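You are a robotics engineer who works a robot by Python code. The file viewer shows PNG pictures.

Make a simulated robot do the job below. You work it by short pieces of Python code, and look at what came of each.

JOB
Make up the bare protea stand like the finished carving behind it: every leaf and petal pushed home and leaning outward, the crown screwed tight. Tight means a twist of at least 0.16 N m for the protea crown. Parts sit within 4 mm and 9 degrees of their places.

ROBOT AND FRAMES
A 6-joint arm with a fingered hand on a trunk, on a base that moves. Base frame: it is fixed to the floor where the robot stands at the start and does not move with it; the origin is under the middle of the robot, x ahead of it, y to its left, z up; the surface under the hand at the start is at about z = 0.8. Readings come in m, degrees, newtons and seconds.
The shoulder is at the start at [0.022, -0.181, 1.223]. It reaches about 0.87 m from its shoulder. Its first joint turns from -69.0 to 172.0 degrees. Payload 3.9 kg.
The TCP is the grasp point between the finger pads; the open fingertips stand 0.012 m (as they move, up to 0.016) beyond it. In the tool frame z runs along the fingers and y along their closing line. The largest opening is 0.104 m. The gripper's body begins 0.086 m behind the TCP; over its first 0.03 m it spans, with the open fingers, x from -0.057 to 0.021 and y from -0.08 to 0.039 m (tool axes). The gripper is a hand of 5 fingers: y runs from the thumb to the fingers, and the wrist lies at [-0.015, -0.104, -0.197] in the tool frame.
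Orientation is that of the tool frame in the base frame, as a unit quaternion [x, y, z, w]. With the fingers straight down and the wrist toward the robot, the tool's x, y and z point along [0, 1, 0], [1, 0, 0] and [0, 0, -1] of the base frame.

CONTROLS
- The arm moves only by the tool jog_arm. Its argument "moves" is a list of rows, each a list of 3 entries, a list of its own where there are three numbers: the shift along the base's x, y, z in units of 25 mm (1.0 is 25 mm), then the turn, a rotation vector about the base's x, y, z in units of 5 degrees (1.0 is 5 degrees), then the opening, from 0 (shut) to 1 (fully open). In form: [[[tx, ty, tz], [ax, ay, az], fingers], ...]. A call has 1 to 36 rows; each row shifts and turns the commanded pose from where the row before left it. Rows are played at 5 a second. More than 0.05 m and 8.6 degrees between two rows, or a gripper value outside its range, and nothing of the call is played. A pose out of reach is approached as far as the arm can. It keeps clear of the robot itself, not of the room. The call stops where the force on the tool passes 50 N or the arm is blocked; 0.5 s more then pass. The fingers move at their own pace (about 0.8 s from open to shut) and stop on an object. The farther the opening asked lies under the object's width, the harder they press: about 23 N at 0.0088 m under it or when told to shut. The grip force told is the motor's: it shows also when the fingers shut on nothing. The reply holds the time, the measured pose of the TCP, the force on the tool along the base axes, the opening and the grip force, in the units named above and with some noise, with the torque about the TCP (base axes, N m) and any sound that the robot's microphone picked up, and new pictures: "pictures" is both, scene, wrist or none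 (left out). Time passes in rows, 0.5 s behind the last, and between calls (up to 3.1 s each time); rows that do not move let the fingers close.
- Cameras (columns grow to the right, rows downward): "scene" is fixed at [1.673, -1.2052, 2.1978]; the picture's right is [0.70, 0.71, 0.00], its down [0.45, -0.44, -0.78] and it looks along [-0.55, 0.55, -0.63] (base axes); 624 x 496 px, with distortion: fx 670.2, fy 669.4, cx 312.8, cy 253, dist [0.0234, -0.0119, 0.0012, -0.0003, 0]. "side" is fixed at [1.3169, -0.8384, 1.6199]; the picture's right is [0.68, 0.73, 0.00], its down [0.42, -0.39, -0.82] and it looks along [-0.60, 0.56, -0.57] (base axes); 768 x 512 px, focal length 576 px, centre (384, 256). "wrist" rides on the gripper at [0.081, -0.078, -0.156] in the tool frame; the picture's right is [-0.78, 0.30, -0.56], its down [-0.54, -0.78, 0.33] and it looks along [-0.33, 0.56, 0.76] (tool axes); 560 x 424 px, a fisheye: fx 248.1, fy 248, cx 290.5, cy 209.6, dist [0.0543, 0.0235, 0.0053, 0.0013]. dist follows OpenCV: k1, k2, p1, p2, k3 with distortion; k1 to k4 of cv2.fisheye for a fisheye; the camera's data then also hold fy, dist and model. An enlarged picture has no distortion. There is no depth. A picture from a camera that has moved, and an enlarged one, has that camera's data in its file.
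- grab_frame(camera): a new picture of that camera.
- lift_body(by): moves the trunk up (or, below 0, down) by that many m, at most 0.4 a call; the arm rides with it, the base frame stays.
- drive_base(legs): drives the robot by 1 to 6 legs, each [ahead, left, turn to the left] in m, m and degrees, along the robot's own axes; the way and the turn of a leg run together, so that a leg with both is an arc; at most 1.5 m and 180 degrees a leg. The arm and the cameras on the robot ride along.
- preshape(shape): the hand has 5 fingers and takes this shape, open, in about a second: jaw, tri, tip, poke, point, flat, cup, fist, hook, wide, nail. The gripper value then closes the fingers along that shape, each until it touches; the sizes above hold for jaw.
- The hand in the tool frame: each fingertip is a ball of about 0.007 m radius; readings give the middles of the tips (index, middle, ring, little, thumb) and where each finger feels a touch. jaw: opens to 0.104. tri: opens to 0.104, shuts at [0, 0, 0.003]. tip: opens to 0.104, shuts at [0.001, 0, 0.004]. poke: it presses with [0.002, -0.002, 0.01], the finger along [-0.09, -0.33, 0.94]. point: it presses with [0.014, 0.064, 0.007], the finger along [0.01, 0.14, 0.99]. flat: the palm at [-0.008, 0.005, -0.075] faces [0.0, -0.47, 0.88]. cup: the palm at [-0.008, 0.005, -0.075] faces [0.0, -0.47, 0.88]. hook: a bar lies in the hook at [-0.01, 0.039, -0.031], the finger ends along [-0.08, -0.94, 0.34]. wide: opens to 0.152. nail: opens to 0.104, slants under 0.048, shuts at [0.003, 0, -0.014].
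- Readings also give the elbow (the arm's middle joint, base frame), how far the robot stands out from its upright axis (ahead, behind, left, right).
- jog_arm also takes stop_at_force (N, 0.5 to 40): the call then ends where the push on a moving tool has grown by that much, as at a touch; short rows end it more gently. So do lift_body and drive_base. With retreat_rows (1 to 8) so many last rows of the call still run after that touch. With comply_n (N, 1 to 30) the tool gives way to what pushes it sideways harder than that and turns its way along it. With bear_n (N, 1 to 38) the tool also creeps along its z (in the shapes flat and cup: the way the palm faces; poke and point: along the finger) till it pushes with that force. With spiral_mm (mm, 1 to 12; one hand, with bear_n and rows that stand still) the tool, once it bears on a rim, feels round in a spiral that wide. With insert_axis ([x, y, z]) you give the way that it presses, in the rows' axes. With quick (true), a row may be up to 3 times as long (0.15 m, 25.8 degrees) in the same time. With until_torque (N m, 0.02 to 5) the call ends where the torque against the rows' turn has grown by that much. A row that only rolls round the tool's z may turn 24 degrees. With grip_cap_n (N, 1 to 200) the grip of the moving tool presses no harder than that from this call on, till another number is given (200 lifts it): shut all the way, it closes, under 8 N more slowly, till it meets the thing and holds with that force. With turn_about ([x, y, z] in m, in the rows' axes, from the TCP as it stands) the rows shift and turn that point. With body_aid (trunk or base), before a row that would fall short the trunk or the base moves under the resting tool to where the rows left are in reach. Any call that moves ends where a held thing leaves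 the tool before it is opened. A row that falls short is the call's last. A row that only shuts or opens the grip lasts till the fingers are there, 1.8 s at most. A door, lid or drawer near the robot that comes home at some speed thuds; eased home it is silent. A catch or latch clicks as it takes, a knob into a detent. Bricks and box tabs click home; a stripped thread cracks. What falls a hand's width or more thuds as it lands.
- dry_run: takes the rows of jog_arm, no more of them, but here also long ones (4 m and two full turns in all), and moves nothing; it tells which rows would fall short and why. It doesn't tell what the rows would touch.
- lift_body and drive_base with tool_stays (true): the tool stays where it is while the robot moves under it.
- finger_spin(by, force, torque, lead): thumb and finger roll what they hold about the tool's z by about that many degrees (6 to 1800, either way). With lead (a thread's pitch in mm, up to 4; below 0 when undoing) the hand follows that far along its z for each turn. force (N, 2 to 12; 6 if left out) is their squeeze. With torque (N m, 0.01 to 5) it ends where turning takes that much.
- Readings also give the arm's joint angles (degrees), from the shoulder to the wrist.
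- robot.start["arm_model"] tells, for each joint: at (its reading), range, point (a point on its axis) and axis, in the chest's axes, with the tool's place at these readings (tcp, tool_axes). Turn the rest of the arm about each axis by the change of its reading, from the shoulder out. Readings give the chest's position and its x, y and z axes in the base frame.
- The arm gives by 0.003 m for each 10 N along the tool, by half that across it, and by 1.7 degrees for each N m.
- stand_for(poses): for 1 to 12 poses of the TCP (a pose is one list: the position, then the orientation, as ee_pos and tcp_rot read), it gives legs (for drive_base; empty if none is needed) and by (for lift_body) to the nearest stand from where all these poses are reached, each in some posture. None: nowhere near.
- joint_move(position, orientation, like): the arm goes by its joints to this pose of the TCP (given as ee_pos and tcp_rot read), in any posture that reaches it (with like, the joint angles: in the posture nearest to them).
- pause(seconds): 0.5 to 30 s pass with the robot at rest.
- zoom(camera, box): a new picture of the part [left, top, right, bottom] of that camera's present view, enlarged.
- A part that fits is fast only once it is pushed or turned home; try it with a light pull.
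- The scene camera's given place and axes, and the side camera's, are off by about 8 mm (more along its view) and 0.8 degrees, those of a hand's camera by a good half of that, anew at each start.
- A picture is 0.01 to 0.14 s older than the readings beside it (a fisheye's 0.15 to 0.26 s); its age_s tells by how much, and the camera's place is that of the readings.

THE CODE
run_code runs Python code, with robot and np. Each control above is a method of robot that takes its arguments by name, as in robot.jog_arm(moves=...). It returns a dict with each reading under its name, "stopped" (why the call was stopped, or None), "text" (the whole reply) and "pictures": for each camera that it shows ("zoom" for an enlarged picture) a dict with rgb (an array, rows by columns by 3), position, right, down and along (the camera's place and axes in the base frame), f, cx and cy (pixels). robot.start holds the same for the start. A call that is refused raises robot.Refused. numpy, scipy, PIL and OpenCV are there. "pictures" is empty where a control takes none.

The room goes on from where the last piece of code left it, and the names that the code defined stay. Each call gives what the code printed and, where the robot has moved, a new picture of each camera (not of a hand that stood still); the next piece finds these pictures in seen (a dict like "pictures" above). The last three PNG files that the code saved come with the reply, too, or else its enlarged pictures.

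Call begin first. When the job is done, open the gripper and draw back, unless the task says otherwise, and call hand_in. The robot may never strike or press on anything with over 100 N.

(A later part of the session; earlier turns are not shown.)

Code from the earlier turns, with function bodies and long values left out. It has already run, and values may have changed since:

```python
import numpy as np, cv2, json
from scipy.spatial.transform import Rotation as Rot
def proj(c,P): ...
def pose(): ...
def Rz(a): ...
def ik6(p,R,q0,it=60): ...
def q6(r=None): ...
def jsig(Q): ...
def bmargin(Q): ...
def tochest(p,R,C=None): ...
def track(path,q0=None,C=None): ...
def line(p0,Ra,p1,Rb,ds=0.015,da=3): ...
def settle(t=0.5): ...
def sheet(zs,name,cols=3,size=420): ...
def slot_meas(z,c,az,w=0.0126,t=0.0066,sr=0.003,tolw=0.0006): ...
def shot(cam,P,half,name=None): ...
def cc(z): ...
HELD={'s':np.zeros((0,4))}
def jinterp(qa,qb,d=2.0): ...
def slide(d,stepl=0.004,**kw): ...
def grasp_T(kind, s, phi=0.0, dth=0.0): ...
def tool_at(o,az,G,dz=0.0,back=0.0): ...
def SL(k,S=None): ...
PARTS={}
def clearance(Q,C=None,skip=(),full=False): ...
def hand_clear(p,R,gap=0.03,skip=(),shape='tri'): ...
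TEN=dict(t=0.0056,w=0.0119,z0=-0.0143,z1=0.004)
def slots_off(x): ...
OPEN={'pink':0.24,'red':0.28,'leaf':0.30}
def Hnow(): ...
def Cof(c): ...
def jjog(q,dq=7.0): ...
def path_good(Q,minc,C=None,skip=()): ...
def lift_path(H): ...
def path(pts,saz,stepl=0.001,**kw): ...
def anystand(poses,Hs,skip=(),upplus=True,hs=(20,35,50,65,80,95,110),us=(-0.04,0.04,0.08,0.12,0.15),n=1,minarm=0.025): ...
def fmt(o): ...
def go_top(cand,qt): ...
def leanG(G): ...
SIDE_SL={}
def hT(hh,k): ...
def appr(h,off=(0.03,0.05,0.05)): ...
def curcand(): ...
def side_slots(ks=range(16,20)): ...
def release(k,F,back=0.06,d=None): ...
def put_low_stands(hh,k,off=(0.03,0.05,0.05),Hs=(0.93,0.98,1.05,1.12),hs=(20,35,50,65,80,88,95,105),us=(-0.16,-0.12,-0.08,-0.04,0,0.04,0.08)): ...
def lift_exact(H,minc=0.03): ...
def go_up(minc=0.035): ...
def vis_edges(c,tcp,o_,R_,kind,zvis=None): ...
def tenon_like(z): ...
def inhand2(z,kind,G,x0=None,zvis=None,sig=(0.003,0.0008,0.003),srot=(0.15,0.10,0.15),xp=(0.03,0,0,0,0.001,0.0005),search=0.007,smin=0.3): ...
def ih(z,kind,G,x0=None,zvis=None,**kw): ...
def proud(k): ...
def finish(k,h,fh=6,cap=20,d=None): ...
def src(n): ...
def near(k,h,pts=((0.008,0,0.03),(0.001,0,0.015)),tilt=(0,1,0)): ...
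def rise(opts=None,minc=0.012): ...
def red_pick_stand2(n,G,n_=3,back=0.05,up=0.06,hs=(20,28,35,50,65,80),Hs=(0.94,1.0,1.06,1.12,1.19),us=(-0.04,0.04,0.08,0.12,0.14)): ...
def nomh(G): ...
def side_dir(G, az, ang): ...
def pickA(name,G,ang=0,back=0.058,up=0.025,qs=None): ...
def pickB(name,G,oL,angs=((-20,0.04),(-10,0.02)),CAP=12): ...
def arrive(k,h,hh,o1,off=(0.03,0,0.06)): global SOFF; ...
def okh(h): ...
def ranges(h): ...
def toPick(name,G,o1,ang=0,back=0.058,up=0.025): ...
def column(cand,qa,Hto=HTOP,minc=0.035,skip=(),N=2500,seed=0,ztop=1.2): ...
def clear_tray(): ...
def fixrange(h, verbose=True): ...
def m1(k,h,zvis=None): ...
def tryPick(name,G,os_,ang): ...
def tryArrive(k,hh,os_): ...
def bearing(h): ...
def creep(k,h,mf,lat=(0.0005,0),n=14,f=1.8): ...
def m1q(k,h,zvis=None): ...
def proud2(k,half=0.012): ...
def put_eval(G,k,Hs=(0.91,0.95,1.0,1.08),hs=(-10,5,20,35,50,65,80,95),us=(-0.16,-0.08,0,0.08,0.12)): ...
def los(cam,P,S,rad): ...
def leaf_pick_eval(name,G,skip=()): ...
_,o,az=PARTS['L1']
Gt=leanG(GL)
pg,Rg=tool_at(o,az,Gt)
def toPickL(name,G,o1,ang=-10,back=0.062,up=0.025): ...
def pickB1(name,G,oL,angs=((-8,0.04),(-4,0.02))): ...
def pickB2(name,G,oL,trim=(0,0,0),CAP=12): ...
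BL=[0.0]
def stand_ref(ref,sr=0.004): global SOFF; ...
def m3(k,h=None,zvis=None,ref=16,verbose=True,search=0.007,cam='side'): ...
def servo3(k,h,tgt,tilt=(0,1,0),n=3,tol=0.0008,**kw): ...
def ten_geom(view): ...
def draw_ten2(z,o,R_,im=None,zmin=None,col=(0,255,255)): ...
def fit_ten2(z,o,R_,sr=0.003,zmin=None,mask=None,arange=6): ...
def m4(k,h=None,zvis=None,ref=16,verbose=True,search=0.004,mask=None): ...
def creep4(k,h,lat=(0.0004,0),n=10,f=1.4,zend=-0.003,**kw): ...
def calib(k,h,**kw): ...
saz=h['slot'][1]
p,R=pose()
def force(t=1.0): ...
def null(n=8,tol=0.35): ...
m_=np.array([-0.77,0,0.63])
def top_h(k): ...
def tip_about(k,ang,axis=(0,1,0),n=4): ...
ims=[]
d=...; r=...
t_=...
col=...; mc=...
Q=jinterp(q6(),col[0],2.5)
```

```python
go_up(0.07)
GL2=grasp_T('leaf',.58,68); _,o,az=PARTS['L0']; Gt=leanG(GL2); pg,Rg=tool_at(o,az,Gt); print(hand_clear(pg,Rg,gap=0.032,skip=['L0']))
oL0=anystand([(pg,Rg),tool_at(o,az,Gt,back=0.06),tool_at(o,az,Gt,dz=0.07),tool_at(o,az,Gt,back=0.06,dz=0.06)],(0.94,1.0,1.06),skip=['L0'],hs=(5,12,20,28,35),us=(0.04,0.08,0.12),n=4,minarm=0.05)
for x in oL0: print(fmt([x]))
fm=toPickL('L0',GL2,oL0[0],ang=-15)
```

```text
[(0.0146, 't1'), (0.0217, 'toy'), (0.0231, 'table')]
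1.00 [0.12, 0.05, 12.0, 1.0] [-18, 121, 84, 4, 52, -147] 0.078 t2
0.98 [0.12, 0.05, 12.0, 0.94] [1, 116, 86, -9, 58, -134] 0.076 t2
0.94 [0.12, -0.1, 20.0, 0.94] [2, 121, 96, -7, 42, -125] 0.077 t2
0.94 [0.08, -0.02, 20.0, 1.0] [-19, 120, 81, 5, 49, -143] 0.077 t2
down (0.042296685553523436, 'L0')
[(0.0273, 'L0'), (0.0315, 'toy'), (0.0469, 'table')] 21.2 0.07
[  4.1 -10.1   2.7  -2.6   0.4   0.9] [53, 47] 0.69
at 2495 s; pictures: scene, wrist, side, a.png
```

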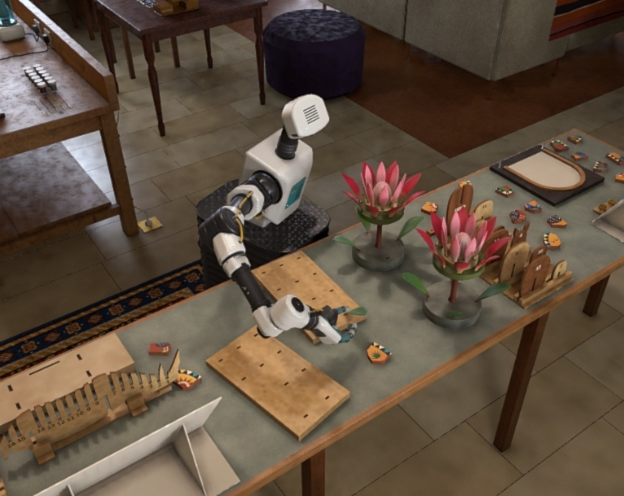

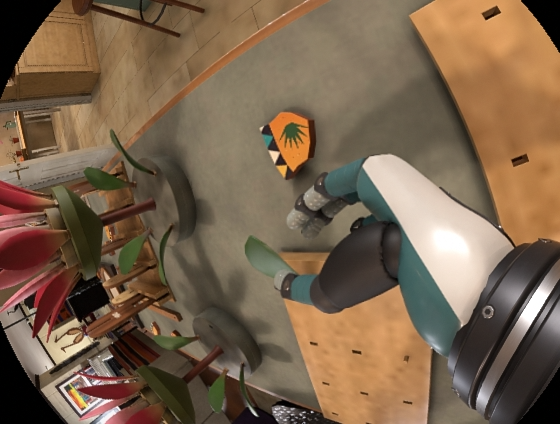

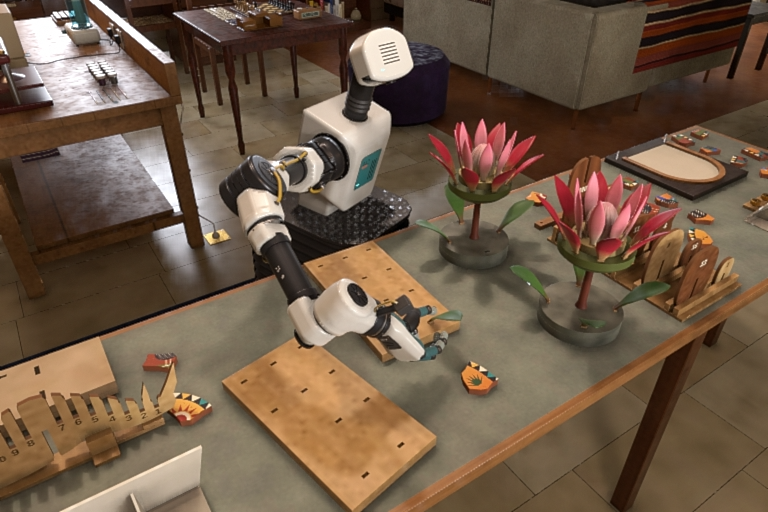

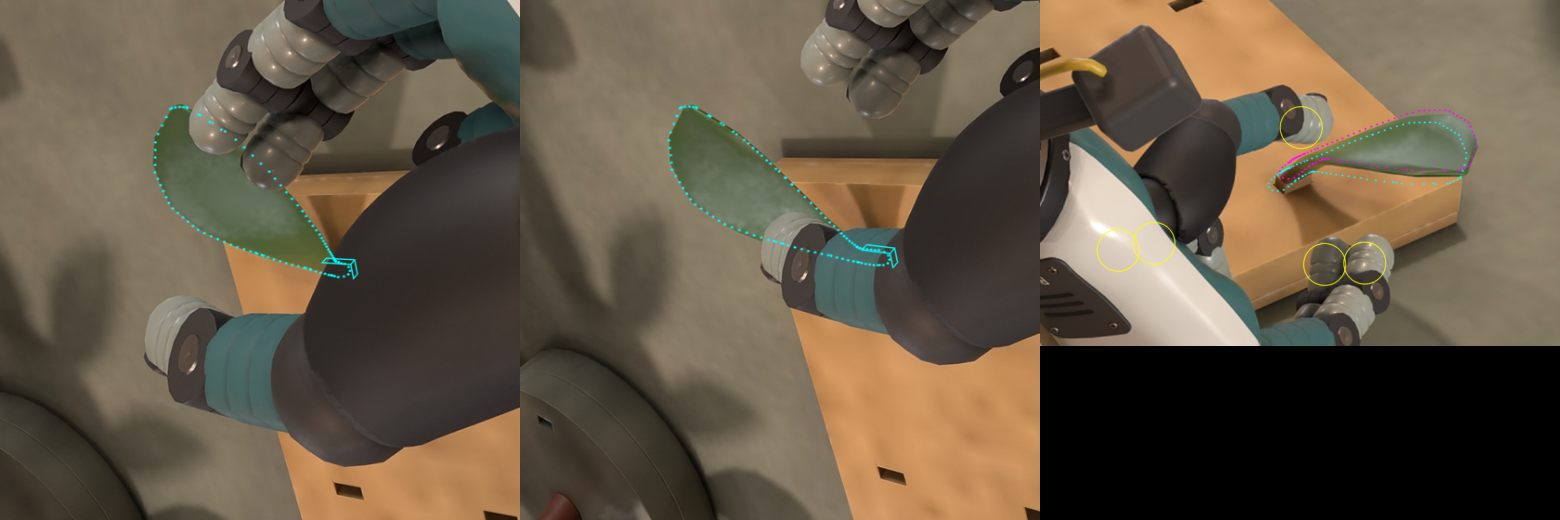

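```python
oL=PARTS['L0'][1]+np.array([2.4,-6.8,0.2])*1e-3
pickB1('L0',GL2,oL,angs=((-12,0.04),(-6,0.02)))
```

```text
in (0.0239, 'toy') 0.0136 21.1 0.07
  in (0.0217, 'toy') 0.0089 21.9 0.07
  in (0.0161, 't1') 0.0124 23.1 0.07
[0.45, -0.03, 0.28] []
[-2.5  0.1 -0.  -0.3  0.1  2.3] [46] 0.54
at 2502 s; pictures: scene, wrist, side, a.png
```

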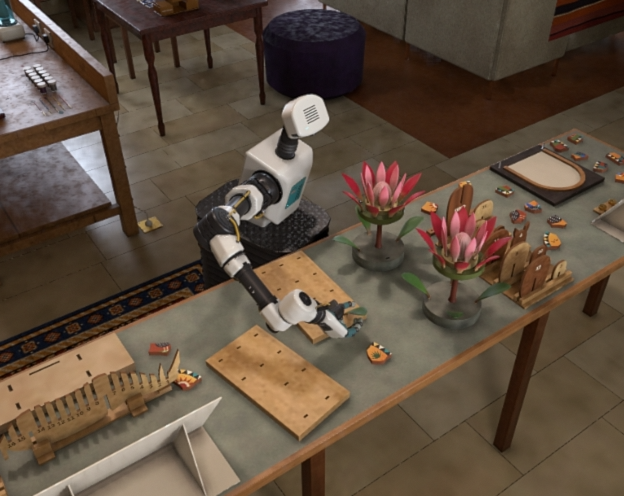

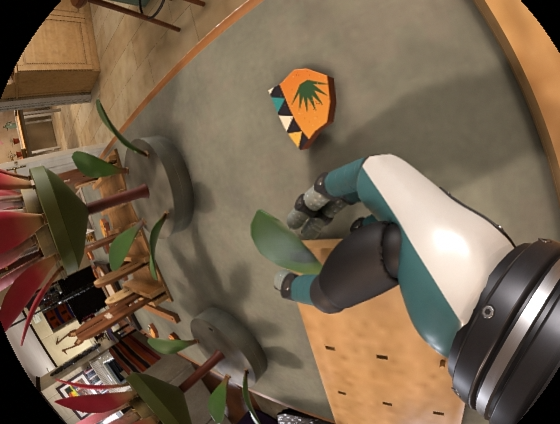

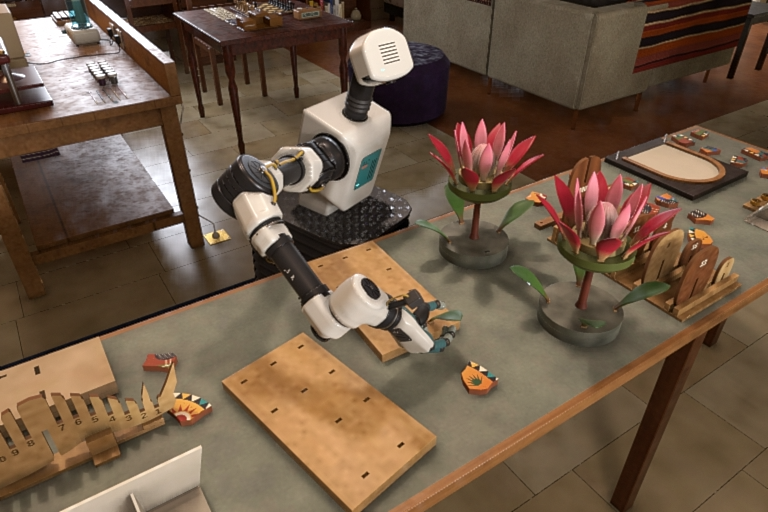

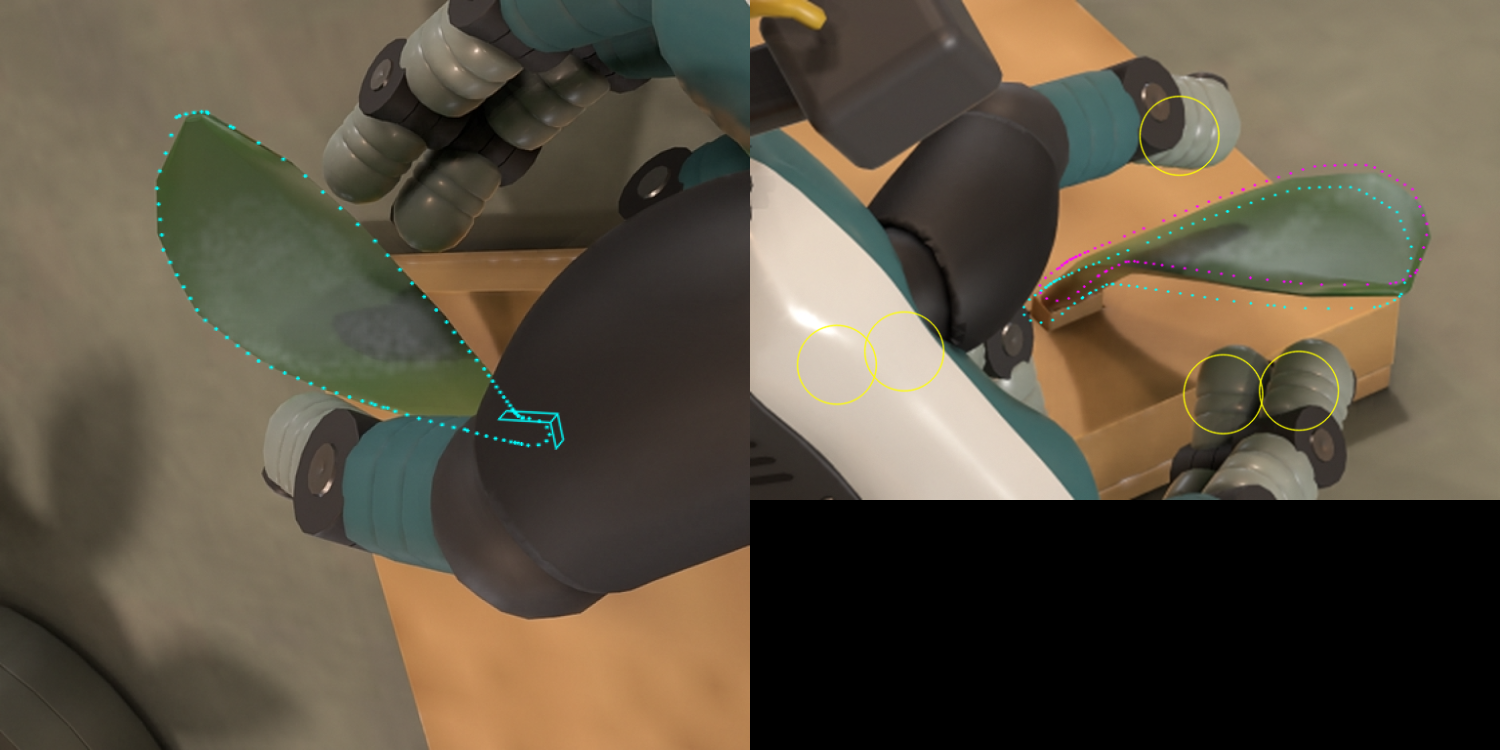

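```python
zs1,zs2,P0L0=pickB2('L0',GL2,oL,trim=(-0.0016,0,0))
p,R=pose(); d=np.array([-0.01,-0.015,0.035]); Q=track(line(p,R,p+d,R)); print(clearance(Q,full=True)); r=slide(d,0.007,stop_at_force=3); settle()
hN=nomh(GL2); OFF=(0.012,-0.045,0.035)
o16,h=put_low_stands(hN,16,off=OFF,Hs=(0.92,0.95,1.0,1.04),hs=(5,12,20,28,35),us=(-0.16,-0.08,0,0.08,0.12))
```

```text
closed 0.0088 11.8 [-0.7, -0.15, 1.09] ['touch: [[0.0077, 0.0044, 0.0027], [-0.0089, 0.003, 0.0025], -, -, [0.0002, -0.0041, 0.0023]]']
[(0.0459, 't1'), (0.0664, 'table'), (0.0768, 'toy')]
0.99 [0.0, 0.38, 5.0, 1.0] [-16, 121, 85, 4, 48, -145] 0.068 L1
0.96 [0.0, 0.38, 5.0, 0.92] [9, 117, 86, -13, 57, -127] 0.077 L1
0.96 [0.0, 0.38, 5.0, 0.95] [0, 118, 86, -8, 53, -133] 0.078 L1
0.92 [-0.08, 0.22, 20.0, 1.04] [-29, 124, 80, 19, 38, -149] 0.065 L1
[[(0.0162, 'sbase'), (0.0322, 'bowl'), (0.0445, 'R6')], [(0.0315, 'sbase'), (0.0491, 'bowl'), (0.0505, 'M18')]] [(0.0321, 'sbase'), (0.0412, 'table'), (0.0572, 'L1')] [(0.0511, 't1'), (0.0544, 'table'), (0.0619, 'M18')]
at 2514 s; pictures: scene, wrist, side, a.png
```

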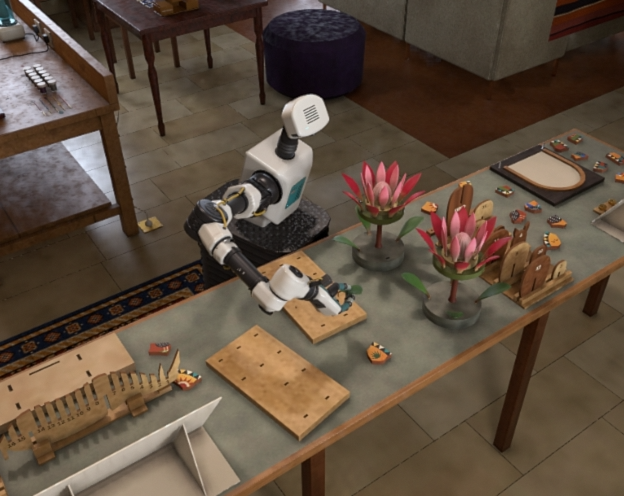

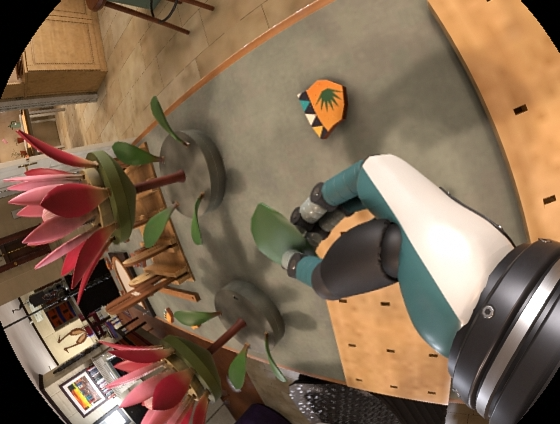

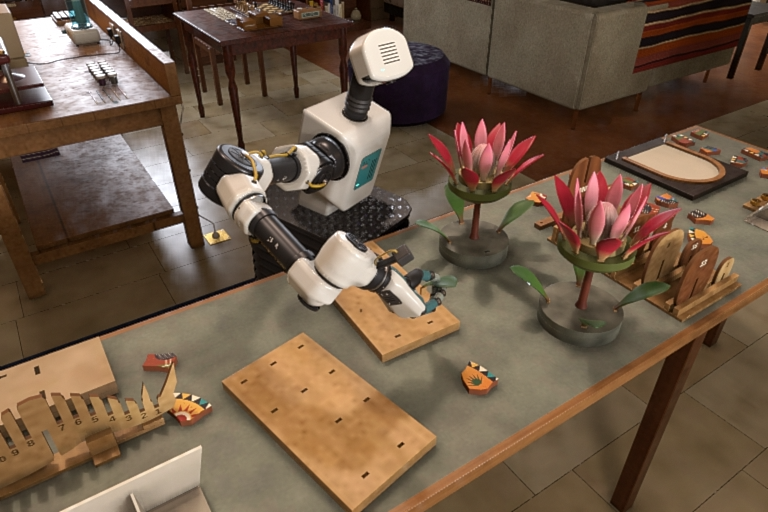

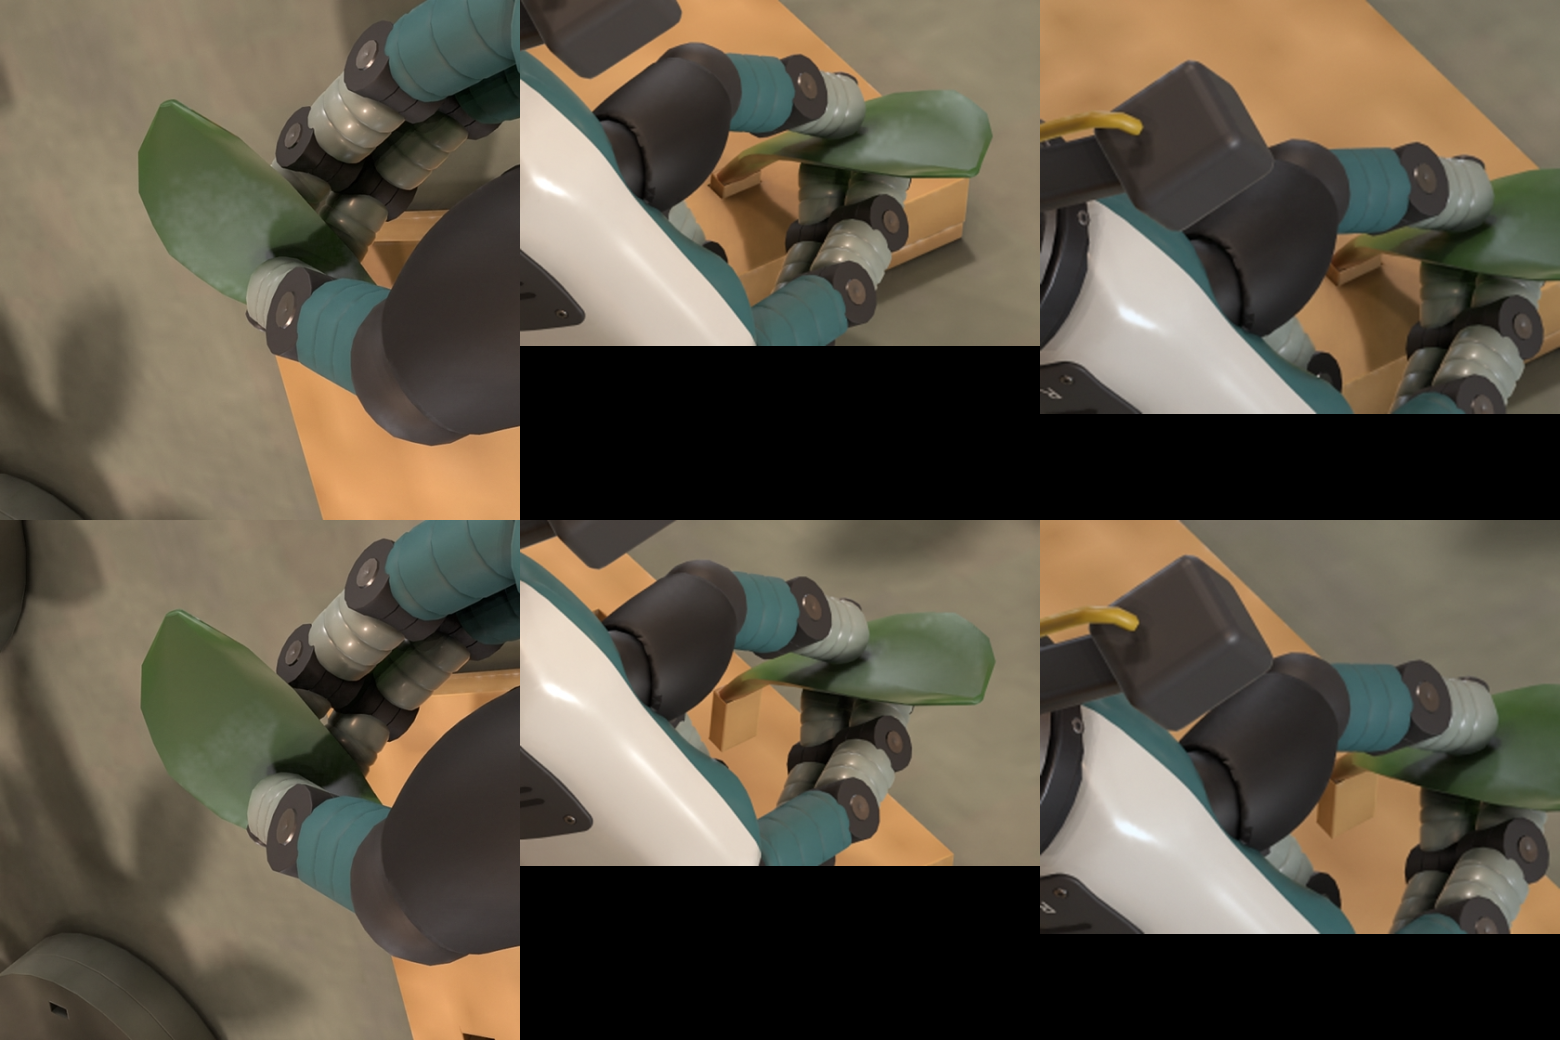

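```python
go_up()
so,saz=SL(16); z=shot('scene',so,0.04); m=slot_meas(cc(z),so,saz,sr=0.025); print(((m['P']-so)*1000).round(1),round(m['w']*1000,1),round(m['t']*1000,1),round(m['s'],3))
SCENE_SL={16:m['P']}; im=np.asarray(z['rgb']).copy(); cs=m['P']+Rz(saz).apply([[.0033,.0063,0],[-.0033,.0063,0],[-.0033,-.0063,0],[.0033,-.0063,0]]); cv2.polylines(im,[np.round(proj(cc(z),cs)*16).astype(np.int32)],True,(255,0,255),1,cv2.LINE_AA,4)
print(SIDE_SL[16]-so); side_slots([16]); sheet([im],'a.png',1,700); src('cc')
```

```text
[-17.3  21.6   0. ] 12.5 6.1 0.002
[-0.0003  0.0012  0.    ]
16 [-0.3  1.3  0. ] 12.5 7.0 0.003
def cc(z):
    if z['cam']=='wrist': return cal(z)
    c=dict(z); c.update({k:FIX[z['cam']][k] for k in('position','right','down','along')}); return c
at 2518 s; pictures: scene, wrist, side, b.png, a.png
```

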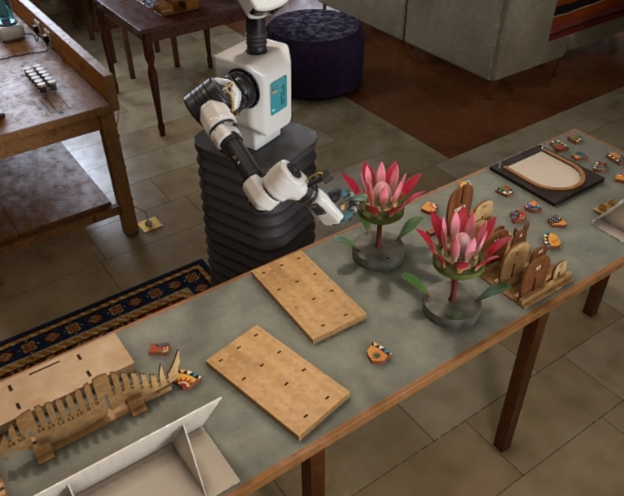

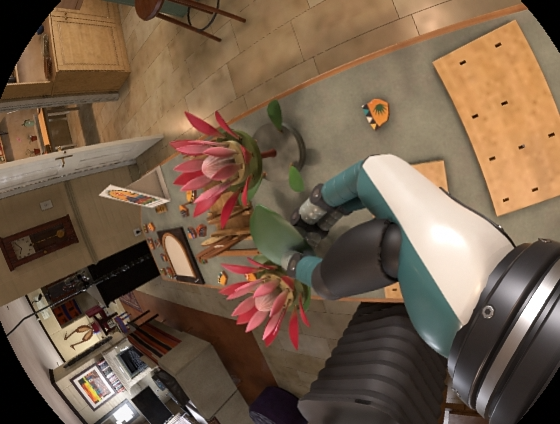

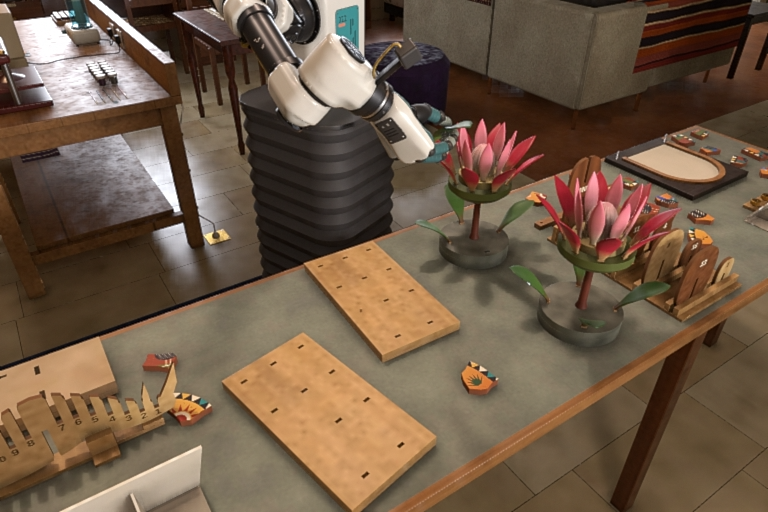

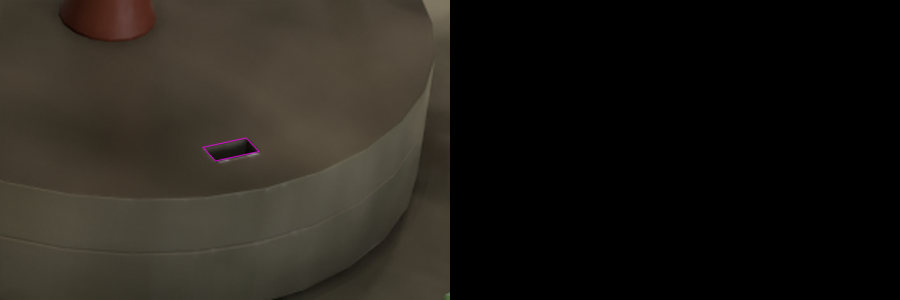

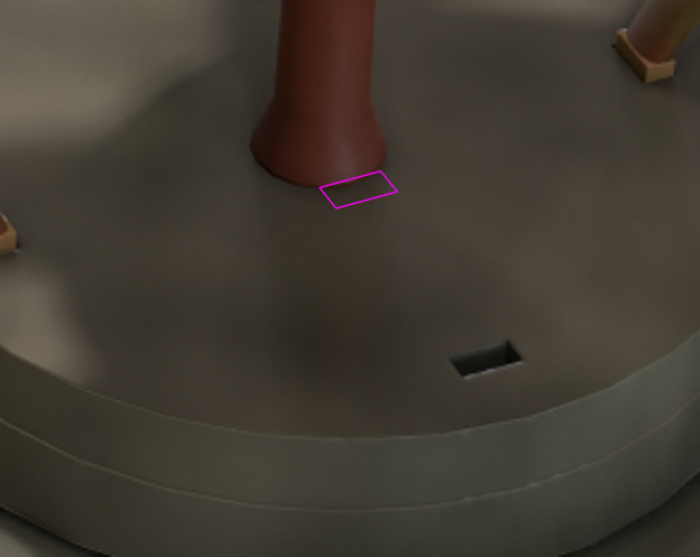

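```python
c=cc(z); sc=np.asarray(z['rgb']).shape[1]/700; uvp=np.array([487,360])*sc
d=np.array(c['along'])+np.array(c['right'])*(uvp[0]-c['cx'])/c['f']+np.array(c['down'])*(uvp[1]-c['cy'])/c['f']; P=np.array(c['position'])+d*(so[2]-c['position'][2])/d[2]; print((P-so)*1000)
z=shot('scene',P,0.03); m=slot_meas(cc(z),P,saz,sr=0.002); print(((m['P']-P)*1000).round(1),round(m['w']*1000,1),round(m['t']*1000,1),round(m['s'],3)); SCENE_SL={16:m['P']}
ims=[]
for cam,Ps in (('scene',SCENE_SL[16]),('side',SIDE_SL[16])):
    z=shot(cam,Ps,0.02); c=cc(z); u0=proj(c,Ps)[0].astype(int); raw=np.asarray(z['rgb'])[u0[1]-60:u0[1]+60,u0[0]-80:u0[0]+80]; big=cv2.resize(np.clip(raw.astype(float)*1.8,0,255).astype(np.uint8),None,fx=4,fy=4,interpolation=cv2.INTER_CUBIC)
    cs=Ps+Rz(saz).apply([[.0033,.0063,0],[-.0033,.0063,0],[-.0033,-.0063,0],[.0033,-.0063,0]]); cv2.polylines(big,[np.round(((proj(c,cs)-[u0[0]-80,u0[1]-60]+0.5)*4-0.5)*16).astype(np.int32)],True,(255,0,255),1,cv2.LINE_AA,4); ims.append(big)
sheet(ims,'a.png',2,640)
```

```text
[31.4139  0.6138 -0.    ]
[-1.1  0.4  0. ] 12.4 7.0 0.004
at 2518 s; pictures: a.png
```

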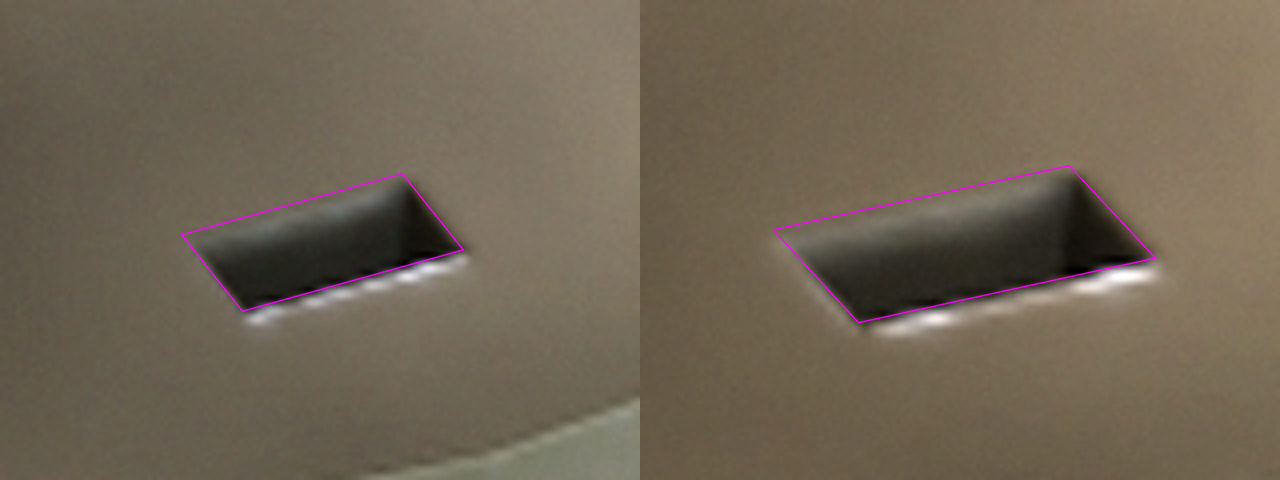

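```python
k=16; h=hT(hN,16); s,c,q,a=o16[2]; pa,Ra=appr(h,OFF)
qa,ok=ik6(*tochest(pa,Ra,Cof(c)),q); assert ok
for mc in (0.07,0.06,0.05):
    col=column(c,qa,minc=mc)
    if col is not None: break
print(mc,col); go_top(c,col[1]); settle()
cand=curcand()[:3]+(0.95,); qa,ok=ik6(*tochest(pa,Ra,Cof(cand)),q); assert ok
for mc in (0.07,0.06,0.05):
    col=column(cand,qa,minc=mc)
    if col is not None: break
print(cand,mc,col); Q=jinterp(q6(),col[1],3); assert path_good(Q,0.05); jjog(col[1],dq=4); settle(); print(q6(),lift_path(0.95))
lift_exact(1.12,0.045); settle(); print(q6(),Hnow(),lift_path(0.95))
lift_exact(0.95,0.045); settle(); print(q6(),Hnow(),clearance(q6()))
qa,ok=ik6(*tochest(pa,Ra),qa); assert ok; Q=jinterp(q6(),qa,2.5); print(clearance(Q,full=True),qa,[round(clearance(q_)[0],3) for q_ in Q])
```

```text
0.06 (array([  10.5841,  111.0131,   66.3982,  -19.9094,   50.301 , -134.8801]), array([ -46.4493,  129.8919,   45.7701,   23.0027,   53.1842, -152.7684]))
(-0.006754909999999999, 0.37897999, 4.6, 0.95) 0.07 (array([  15.1333,  115.8356,   66.0651,  -18.6823,   42.687 , -135.7755]), array([ -39.1826,  131.9214,   46.7542,   22.6077,   44.3097, -154.5935]))
[ -39.2  132.1   46.2   22.4   45.1 -154. ] 0.08310991908077274
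[ -19.8  126.8   55.8    9.7   41.6 -150.1] 1.1223 0.08391039240155716
[  13.8  119.1   62.8  -14.9   45.2 -136.3] 0.939 (0.0869201615911645, 'M11')
[(0.0315, 'sbase'), (0.0431, 'M18'), (0.0491, 'bowl')] [   5.5143  117.696    74.9191  -10.3649   66.9454 -129.7244] [0.087, 0.078, 0.065, 0.056, 0.057, 0.061, 0.05, 0.043, 0.044, 0.032]
at 2534 s; pictures: scene, wrist, side
```

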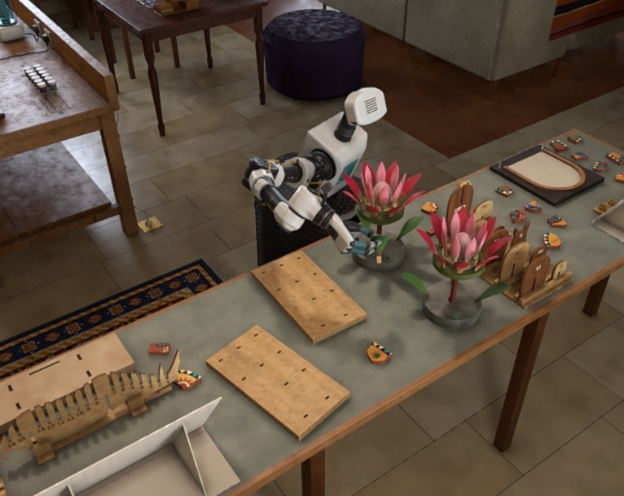

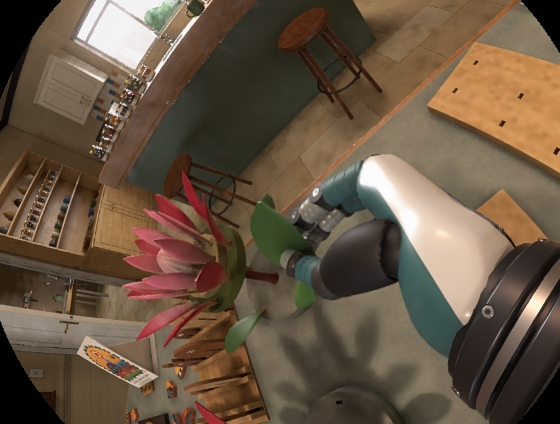

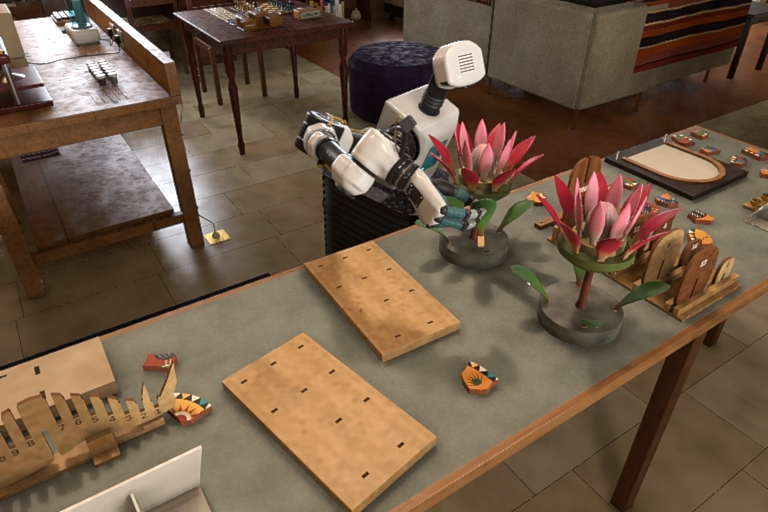

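```python
SOFF=np.zeros(4); zs0,okr=stand_ref(16,0.012); print(SOFF,okr)
Q=jinterp(q6(),qa,2.5); qm=Q[6]; jjog(qm,dq=3); settle(); zs1,okr=stand_ref(16,0.006); print(SOFF,okr)
qa,ok=ik6(*tochest(pa+np.r_[SOFF[:2],0],Ra),qa); assert ok; Q=jinterp(q6(),qa,2.5); print(clearance(Q,full=True)); assert path_good(Q,0.025); jjog(qa,dq=3); settle()
S0=SOFF.copy(); zs2,okr=stand_ref(16,0.005); print(SOFF,okr)
so,saz=SL(16); off=Rz(saz).apply([0.015,-0.03,0.03])
sheet([np.asarray(z['rgb']) for z in (zs0,zs1,zs2,shot('side',SIDE_SL[16]+off,0.06),shot('scene',SCENE_SL[16]+off,0.06))],'a.png',3,520)
```

```text
[-0.0045 -0.0075 -0.     -0.0135] True
[-0.0023 -0.0065 -0.     -0.0112] True
[(0.0321, 'sbase'), (0.0441, 'M18'), (0.0525, 'bowl')]
[-0.0023 -0.0065 -0.     -0.0112] False
Traceback (most recent call last):
  File "code294", line 6, in <module>
    sheet([np.asarray(z['rgb']) for z in (zs0,zs1,zs2,shot('side',SIDE_SL[16]+off,0.06),shot('scene',SCENE_SL[16]+off,0.06))],'a.png',3,520)
                                                      ~~~~^^^^^^^^^^^^^^^^^^^^^^^^^^^^^
  File "code26", line 5, in shot
    else: c=FIX[cam]; H,W=S0[cam]['rgb'].shape[:2]
                          ~~^^^^^
IndexError: only integers, slices (`:`), ellipsis (`...`), numpy.newaxis (`None`) and integer or boolean arrays are valid indices
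at 2539 s; pictures: scene, wrist, side, 3040_zoom.png, 3043_zoom.png, 3046_zoom.png
```

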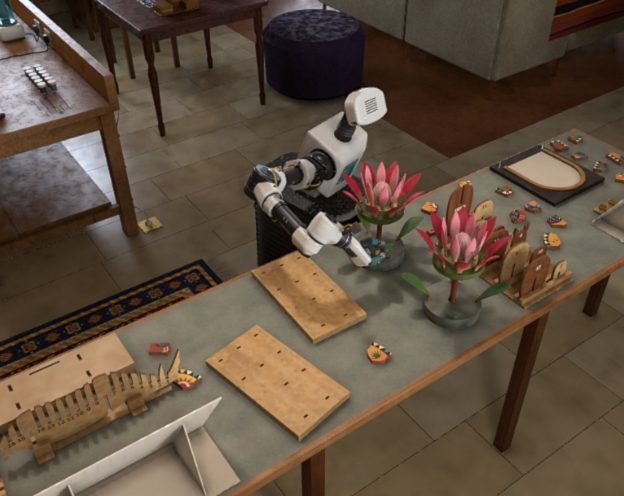

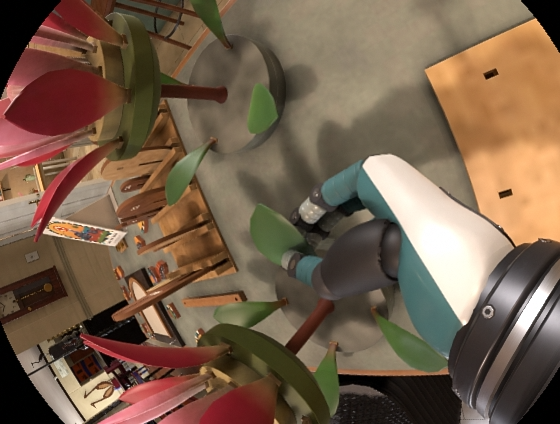

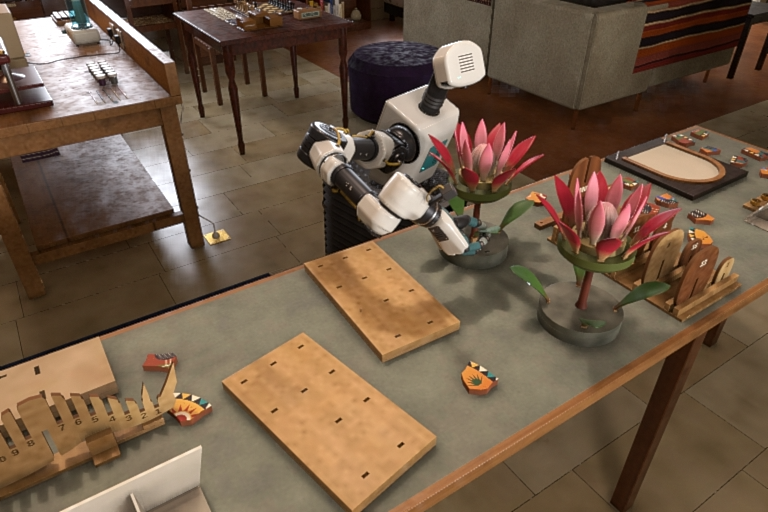

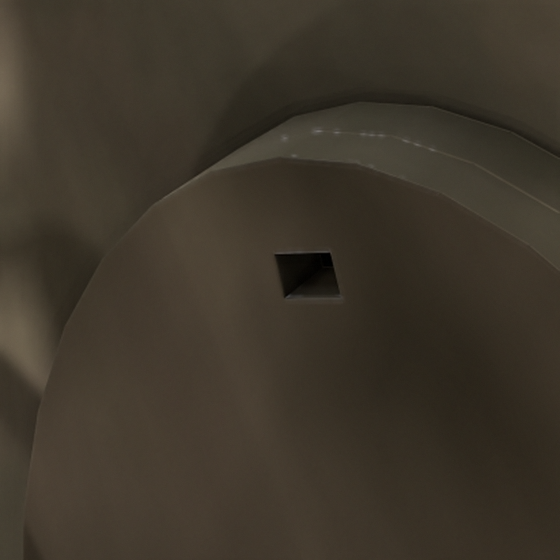

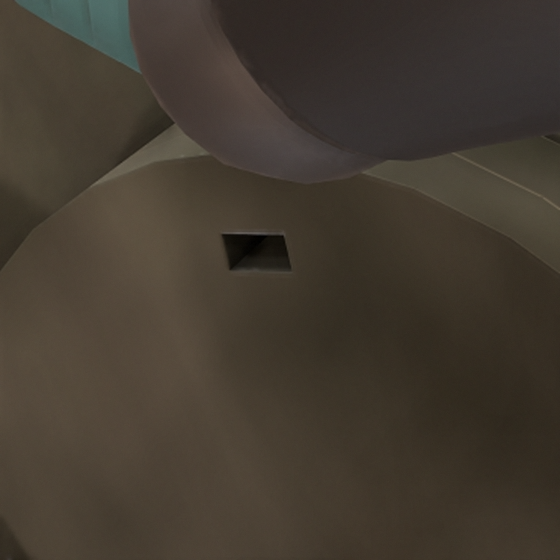

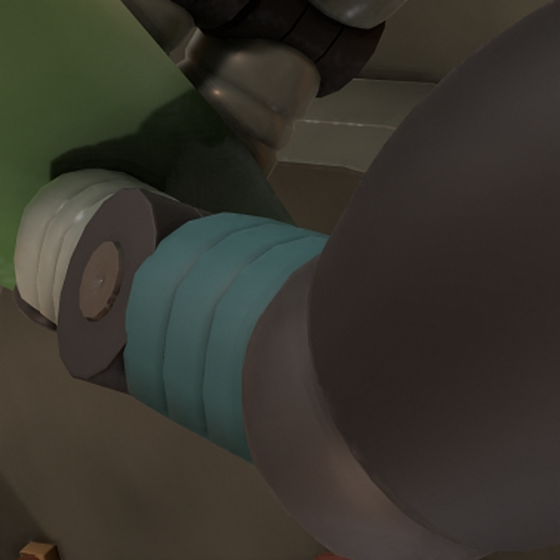

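```python
S0=robot.start['pictures']
def stand_ref(ref,sr=0.004):
    global SOFF
    so_,saz_=slots_off(SOFF)[ref]; z=shot('wrist',so_+[0,0,0.002],0.03); c=cc(z); R_=Rz(saz_)*Rot.from_rotvec([0,np.radians(2.6),0]); o_=so_+Rz(saz_).apply([0.0003,0,0])
    sh,th,sc_,ppm=fit_ten2(z,o_,R_,sr=sr,zmin=0.0002)
    J=np.array([(proj(c,o_+e*0.001)[0]-proj(c,o_)[0])/0.001 for e in np.eye(3)[:2]]).T; d=np.linalg.solve(J,sh); ok=sc_>0.2
    if ok: SOFF=SOFF+np.r_[d,0,0]
    z=dict(z); z['rgb']=draw_ten2(z,o_+np.r_[d,0],R_,zmin=0); z['score']=sc_; return z,ok
SOFF[3]=0; Sb=SOFF.copy(); zz=[]
for ref in (17,18,19):
    SOFF=Sb.copy(); z,ok=stand_ref(ref,0.005); print(ref,(SOFF*1000).round(1),ok,round(z['score'],3)); zz.append(z['rgb'])
SOFF=Sb.copy(); so,saz=SL(16); off=Rz(saz).apply([0.015,-0.03,0.03])
sheet(zz+[np.asarray(z['rgb']) for z in (shot('side',SIDE_SL[16]+off,0.06),shot('scene',SCENE_SL[16]+off,0.06))],'a.png',3,520)
```

```text
17 [-0.1 -9.4 -0.   0. ] True 0.335
18 [  1.3 -10.3  -0.    0. ] True 0.332
19 [  2.  -10.3  -0.    0. ] True 0.267
at 2539 s; pictures: a.png
```

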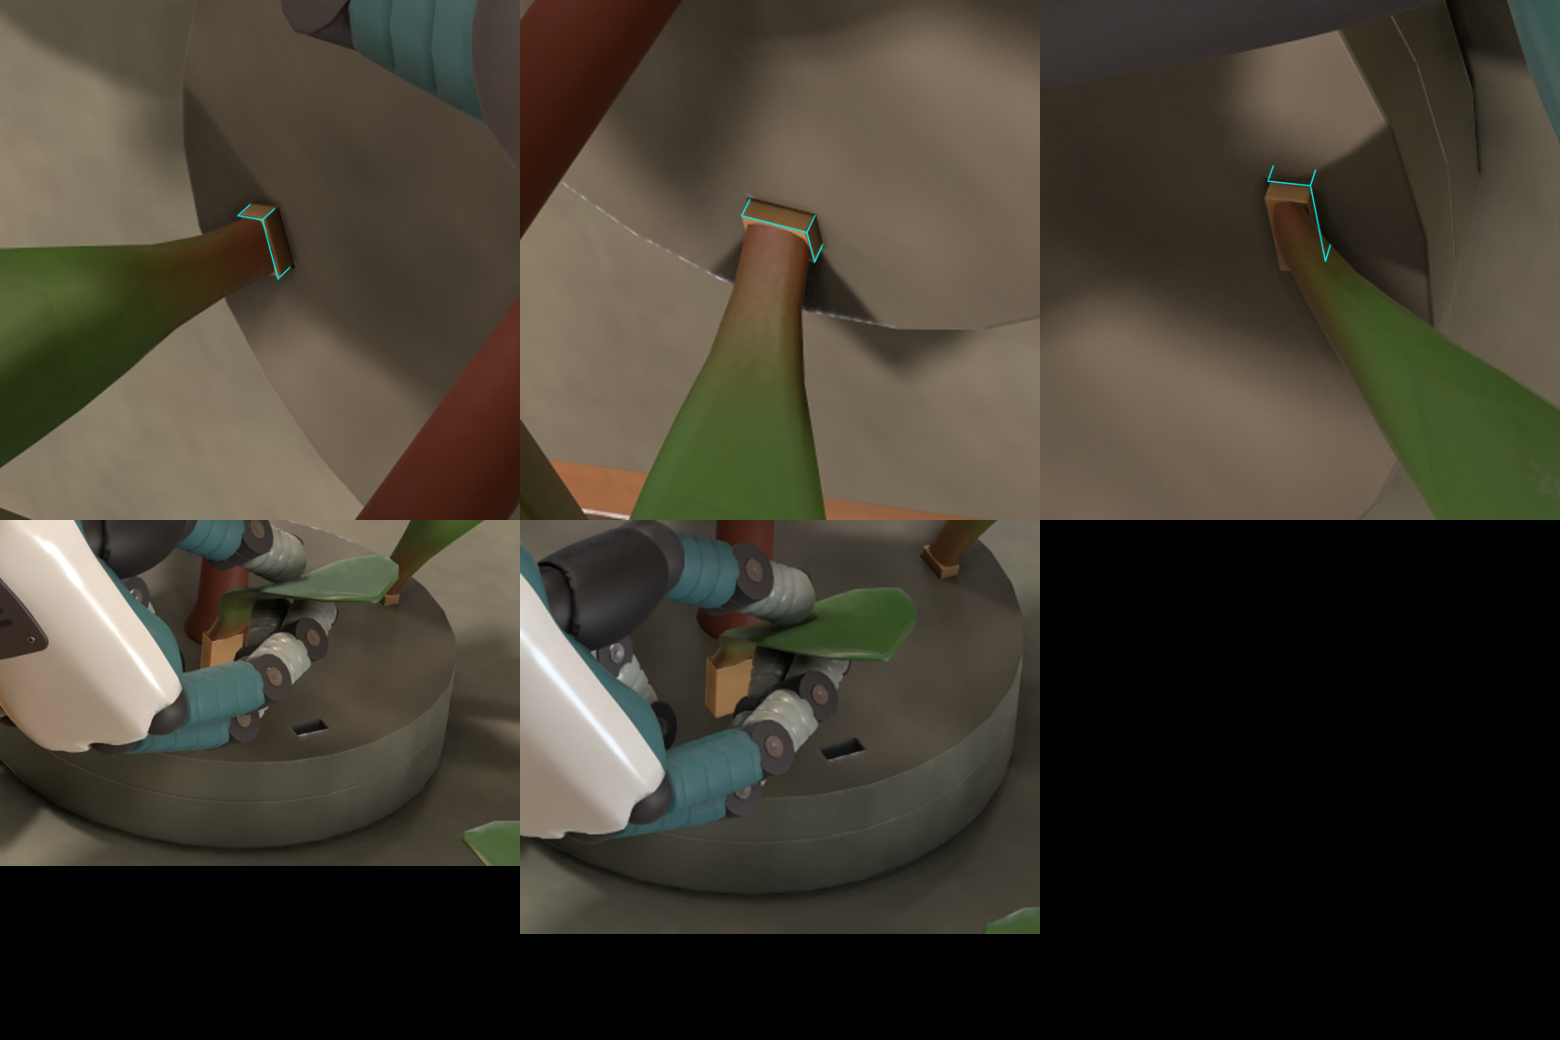

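```python
def m4(k,h=None,zvis=None,ref=17,verbose=True,search=0.004,mask=None,cam='scene'):
    G=HELD['G']; zs,okr=stand_ref(ref,0.003) if ref is not None else (None,True); p,R=pose(); so,saz=slots_off(SOFF)[k]; oT,RT=nomh(G)['T']
    Pg=p+R.apply([0,0,0.0035])-so; on=p+R.apply(oT)-so; Rn=R*RT; Ps=(SIDE_SL if cam=='side' else SCENE_SL)[k]
    dR=Rot.identity() if h is None or 'dR' not in h else R*h['dR']*R.inv()
    R_=dR*Rn; o_=Pg+dR.apply(on-Pg); b=o_+R_.apply([0,0,-0.008]); n=(b-Pg)/np.linalg.norm(b-Pg); o_=o_+n*BL[0]; b=b+n*BL[0]
    z=shot(cam,Ps+b+[0,0,-0.002],0.03); c=cc(z); u=Ps+b-c['position']; u/=np.linalg.norm(u)
    sh,th,sc_,ppm=fit_ten2(z,Ps+o_,R_,sr=search,zmin=zvis,mask=None if mask is None else mask(z))
    Jf=np.array([(proj(c,Ps+b+e*0.001)[0]-proj(c,Ps+b)[0])/0.001 for e in np.eye(3)]).T
    d=np.linalg.solve(np.r_[Jf,[n]],np.r_[sh,0]); w=np.cross(n,d)/np.linalg.norm(b-Pg); dR=Rot.from_rotvec(w)*dR
    Rv=Rot.from_rotvec(u*th)*R_; b=b+d; o_=b-Rv.apply([0,0,-0.008])
    e2=Rz(saz).inv().apply(o_+Rv.apply([0,0,TEN['z0']])); im=draw_ten2(z,Ps+o_,Rv,zmin=zvis)
    cs=Ps+Rz(saz).apply([[.0033,.0063,0],[-.0033,.0063,0],[-.0033,-.0063,0],[.0033,-.0063,0]]); cv2.polylines(im,[np.round(proj(c,cs)*16).astype(np.int32)],True,(255,0,255),1,cv2.LINE_AA,4)
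    uc,vc=proj(c,Ps+b)[0].astype(int); hw=int(ppm*0.022); cr=lambda a:a[max(0,vc-hw):vc+hw,max(0,uc-hw):uc+hw]
    out=dict(e2=e2,err=e2,rot=(Rz(saz).inv()*Rv).as_rotvec(degrees=True),slot=(so,saz),dR=R.inv()*dR*R,T=(R.inv().apply(o_+so-p),R.inv()*Rv),sim=cr(im),raw=cr(np.asarray(z['rgb'])),full=np.asarray(z['rgb']),score=sc_,okr=okr,u=Rz(saz).inv().apply(u),n=Rz(saz).inv().apply(n),x=np.zeros(6),zs=zs)
    if verbose: print(' ',cam,(e2*1000).round(1),'rot',out['rot'].round(1),'turn in hand',(Rz(saz).inv().apply(dR.as_rotvec(degrees=True))).round(1),'score',round(sc_,3),'stand',(SOFF*[1e3,1e3,1e3,1]).round(1),okr)
    return out
m3=m4; BL[0]=-0.001; SOFF=np.array([-0.0001,-0.0094,0,0])
h=m4(16,None,search=0.007); h=m4(16,h); hs=m4(16,h,cam='side',zvis=-0.007); print(h['u'].round(2),h['n'].round(2))
sheet([h['sim'],hs['sim'],h['zs']['rgb']],'a.png',3,520)
```

```text
scene [  8.6 -43.8  36.3] rot [ 1.9 -1.1  1.5] turn in hand [ 0.9  1.5 -0.7] score 0.291 stand [ 0.  -9.4  0.   0. ] True
  scene [  8.5 -43.8  36.3] rot [2.8 0.4 0.8] turn in hand [ 0.9  1.4 -0.7] score 0.296 stand [-0.  -9.4  0.   0. ] True
  side [  8.8 -44.   36. ] rot [ 1.6  1.  -0.4] turn in hand [ 0.8  1.1 -0.6] score 0.326 stand [-0.1 -9.4  0.   0. ] True
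[-0.68  0.39 -0.63] [-0.63  0.02 -0.77]
at 2539 s; pictures: a.png
```

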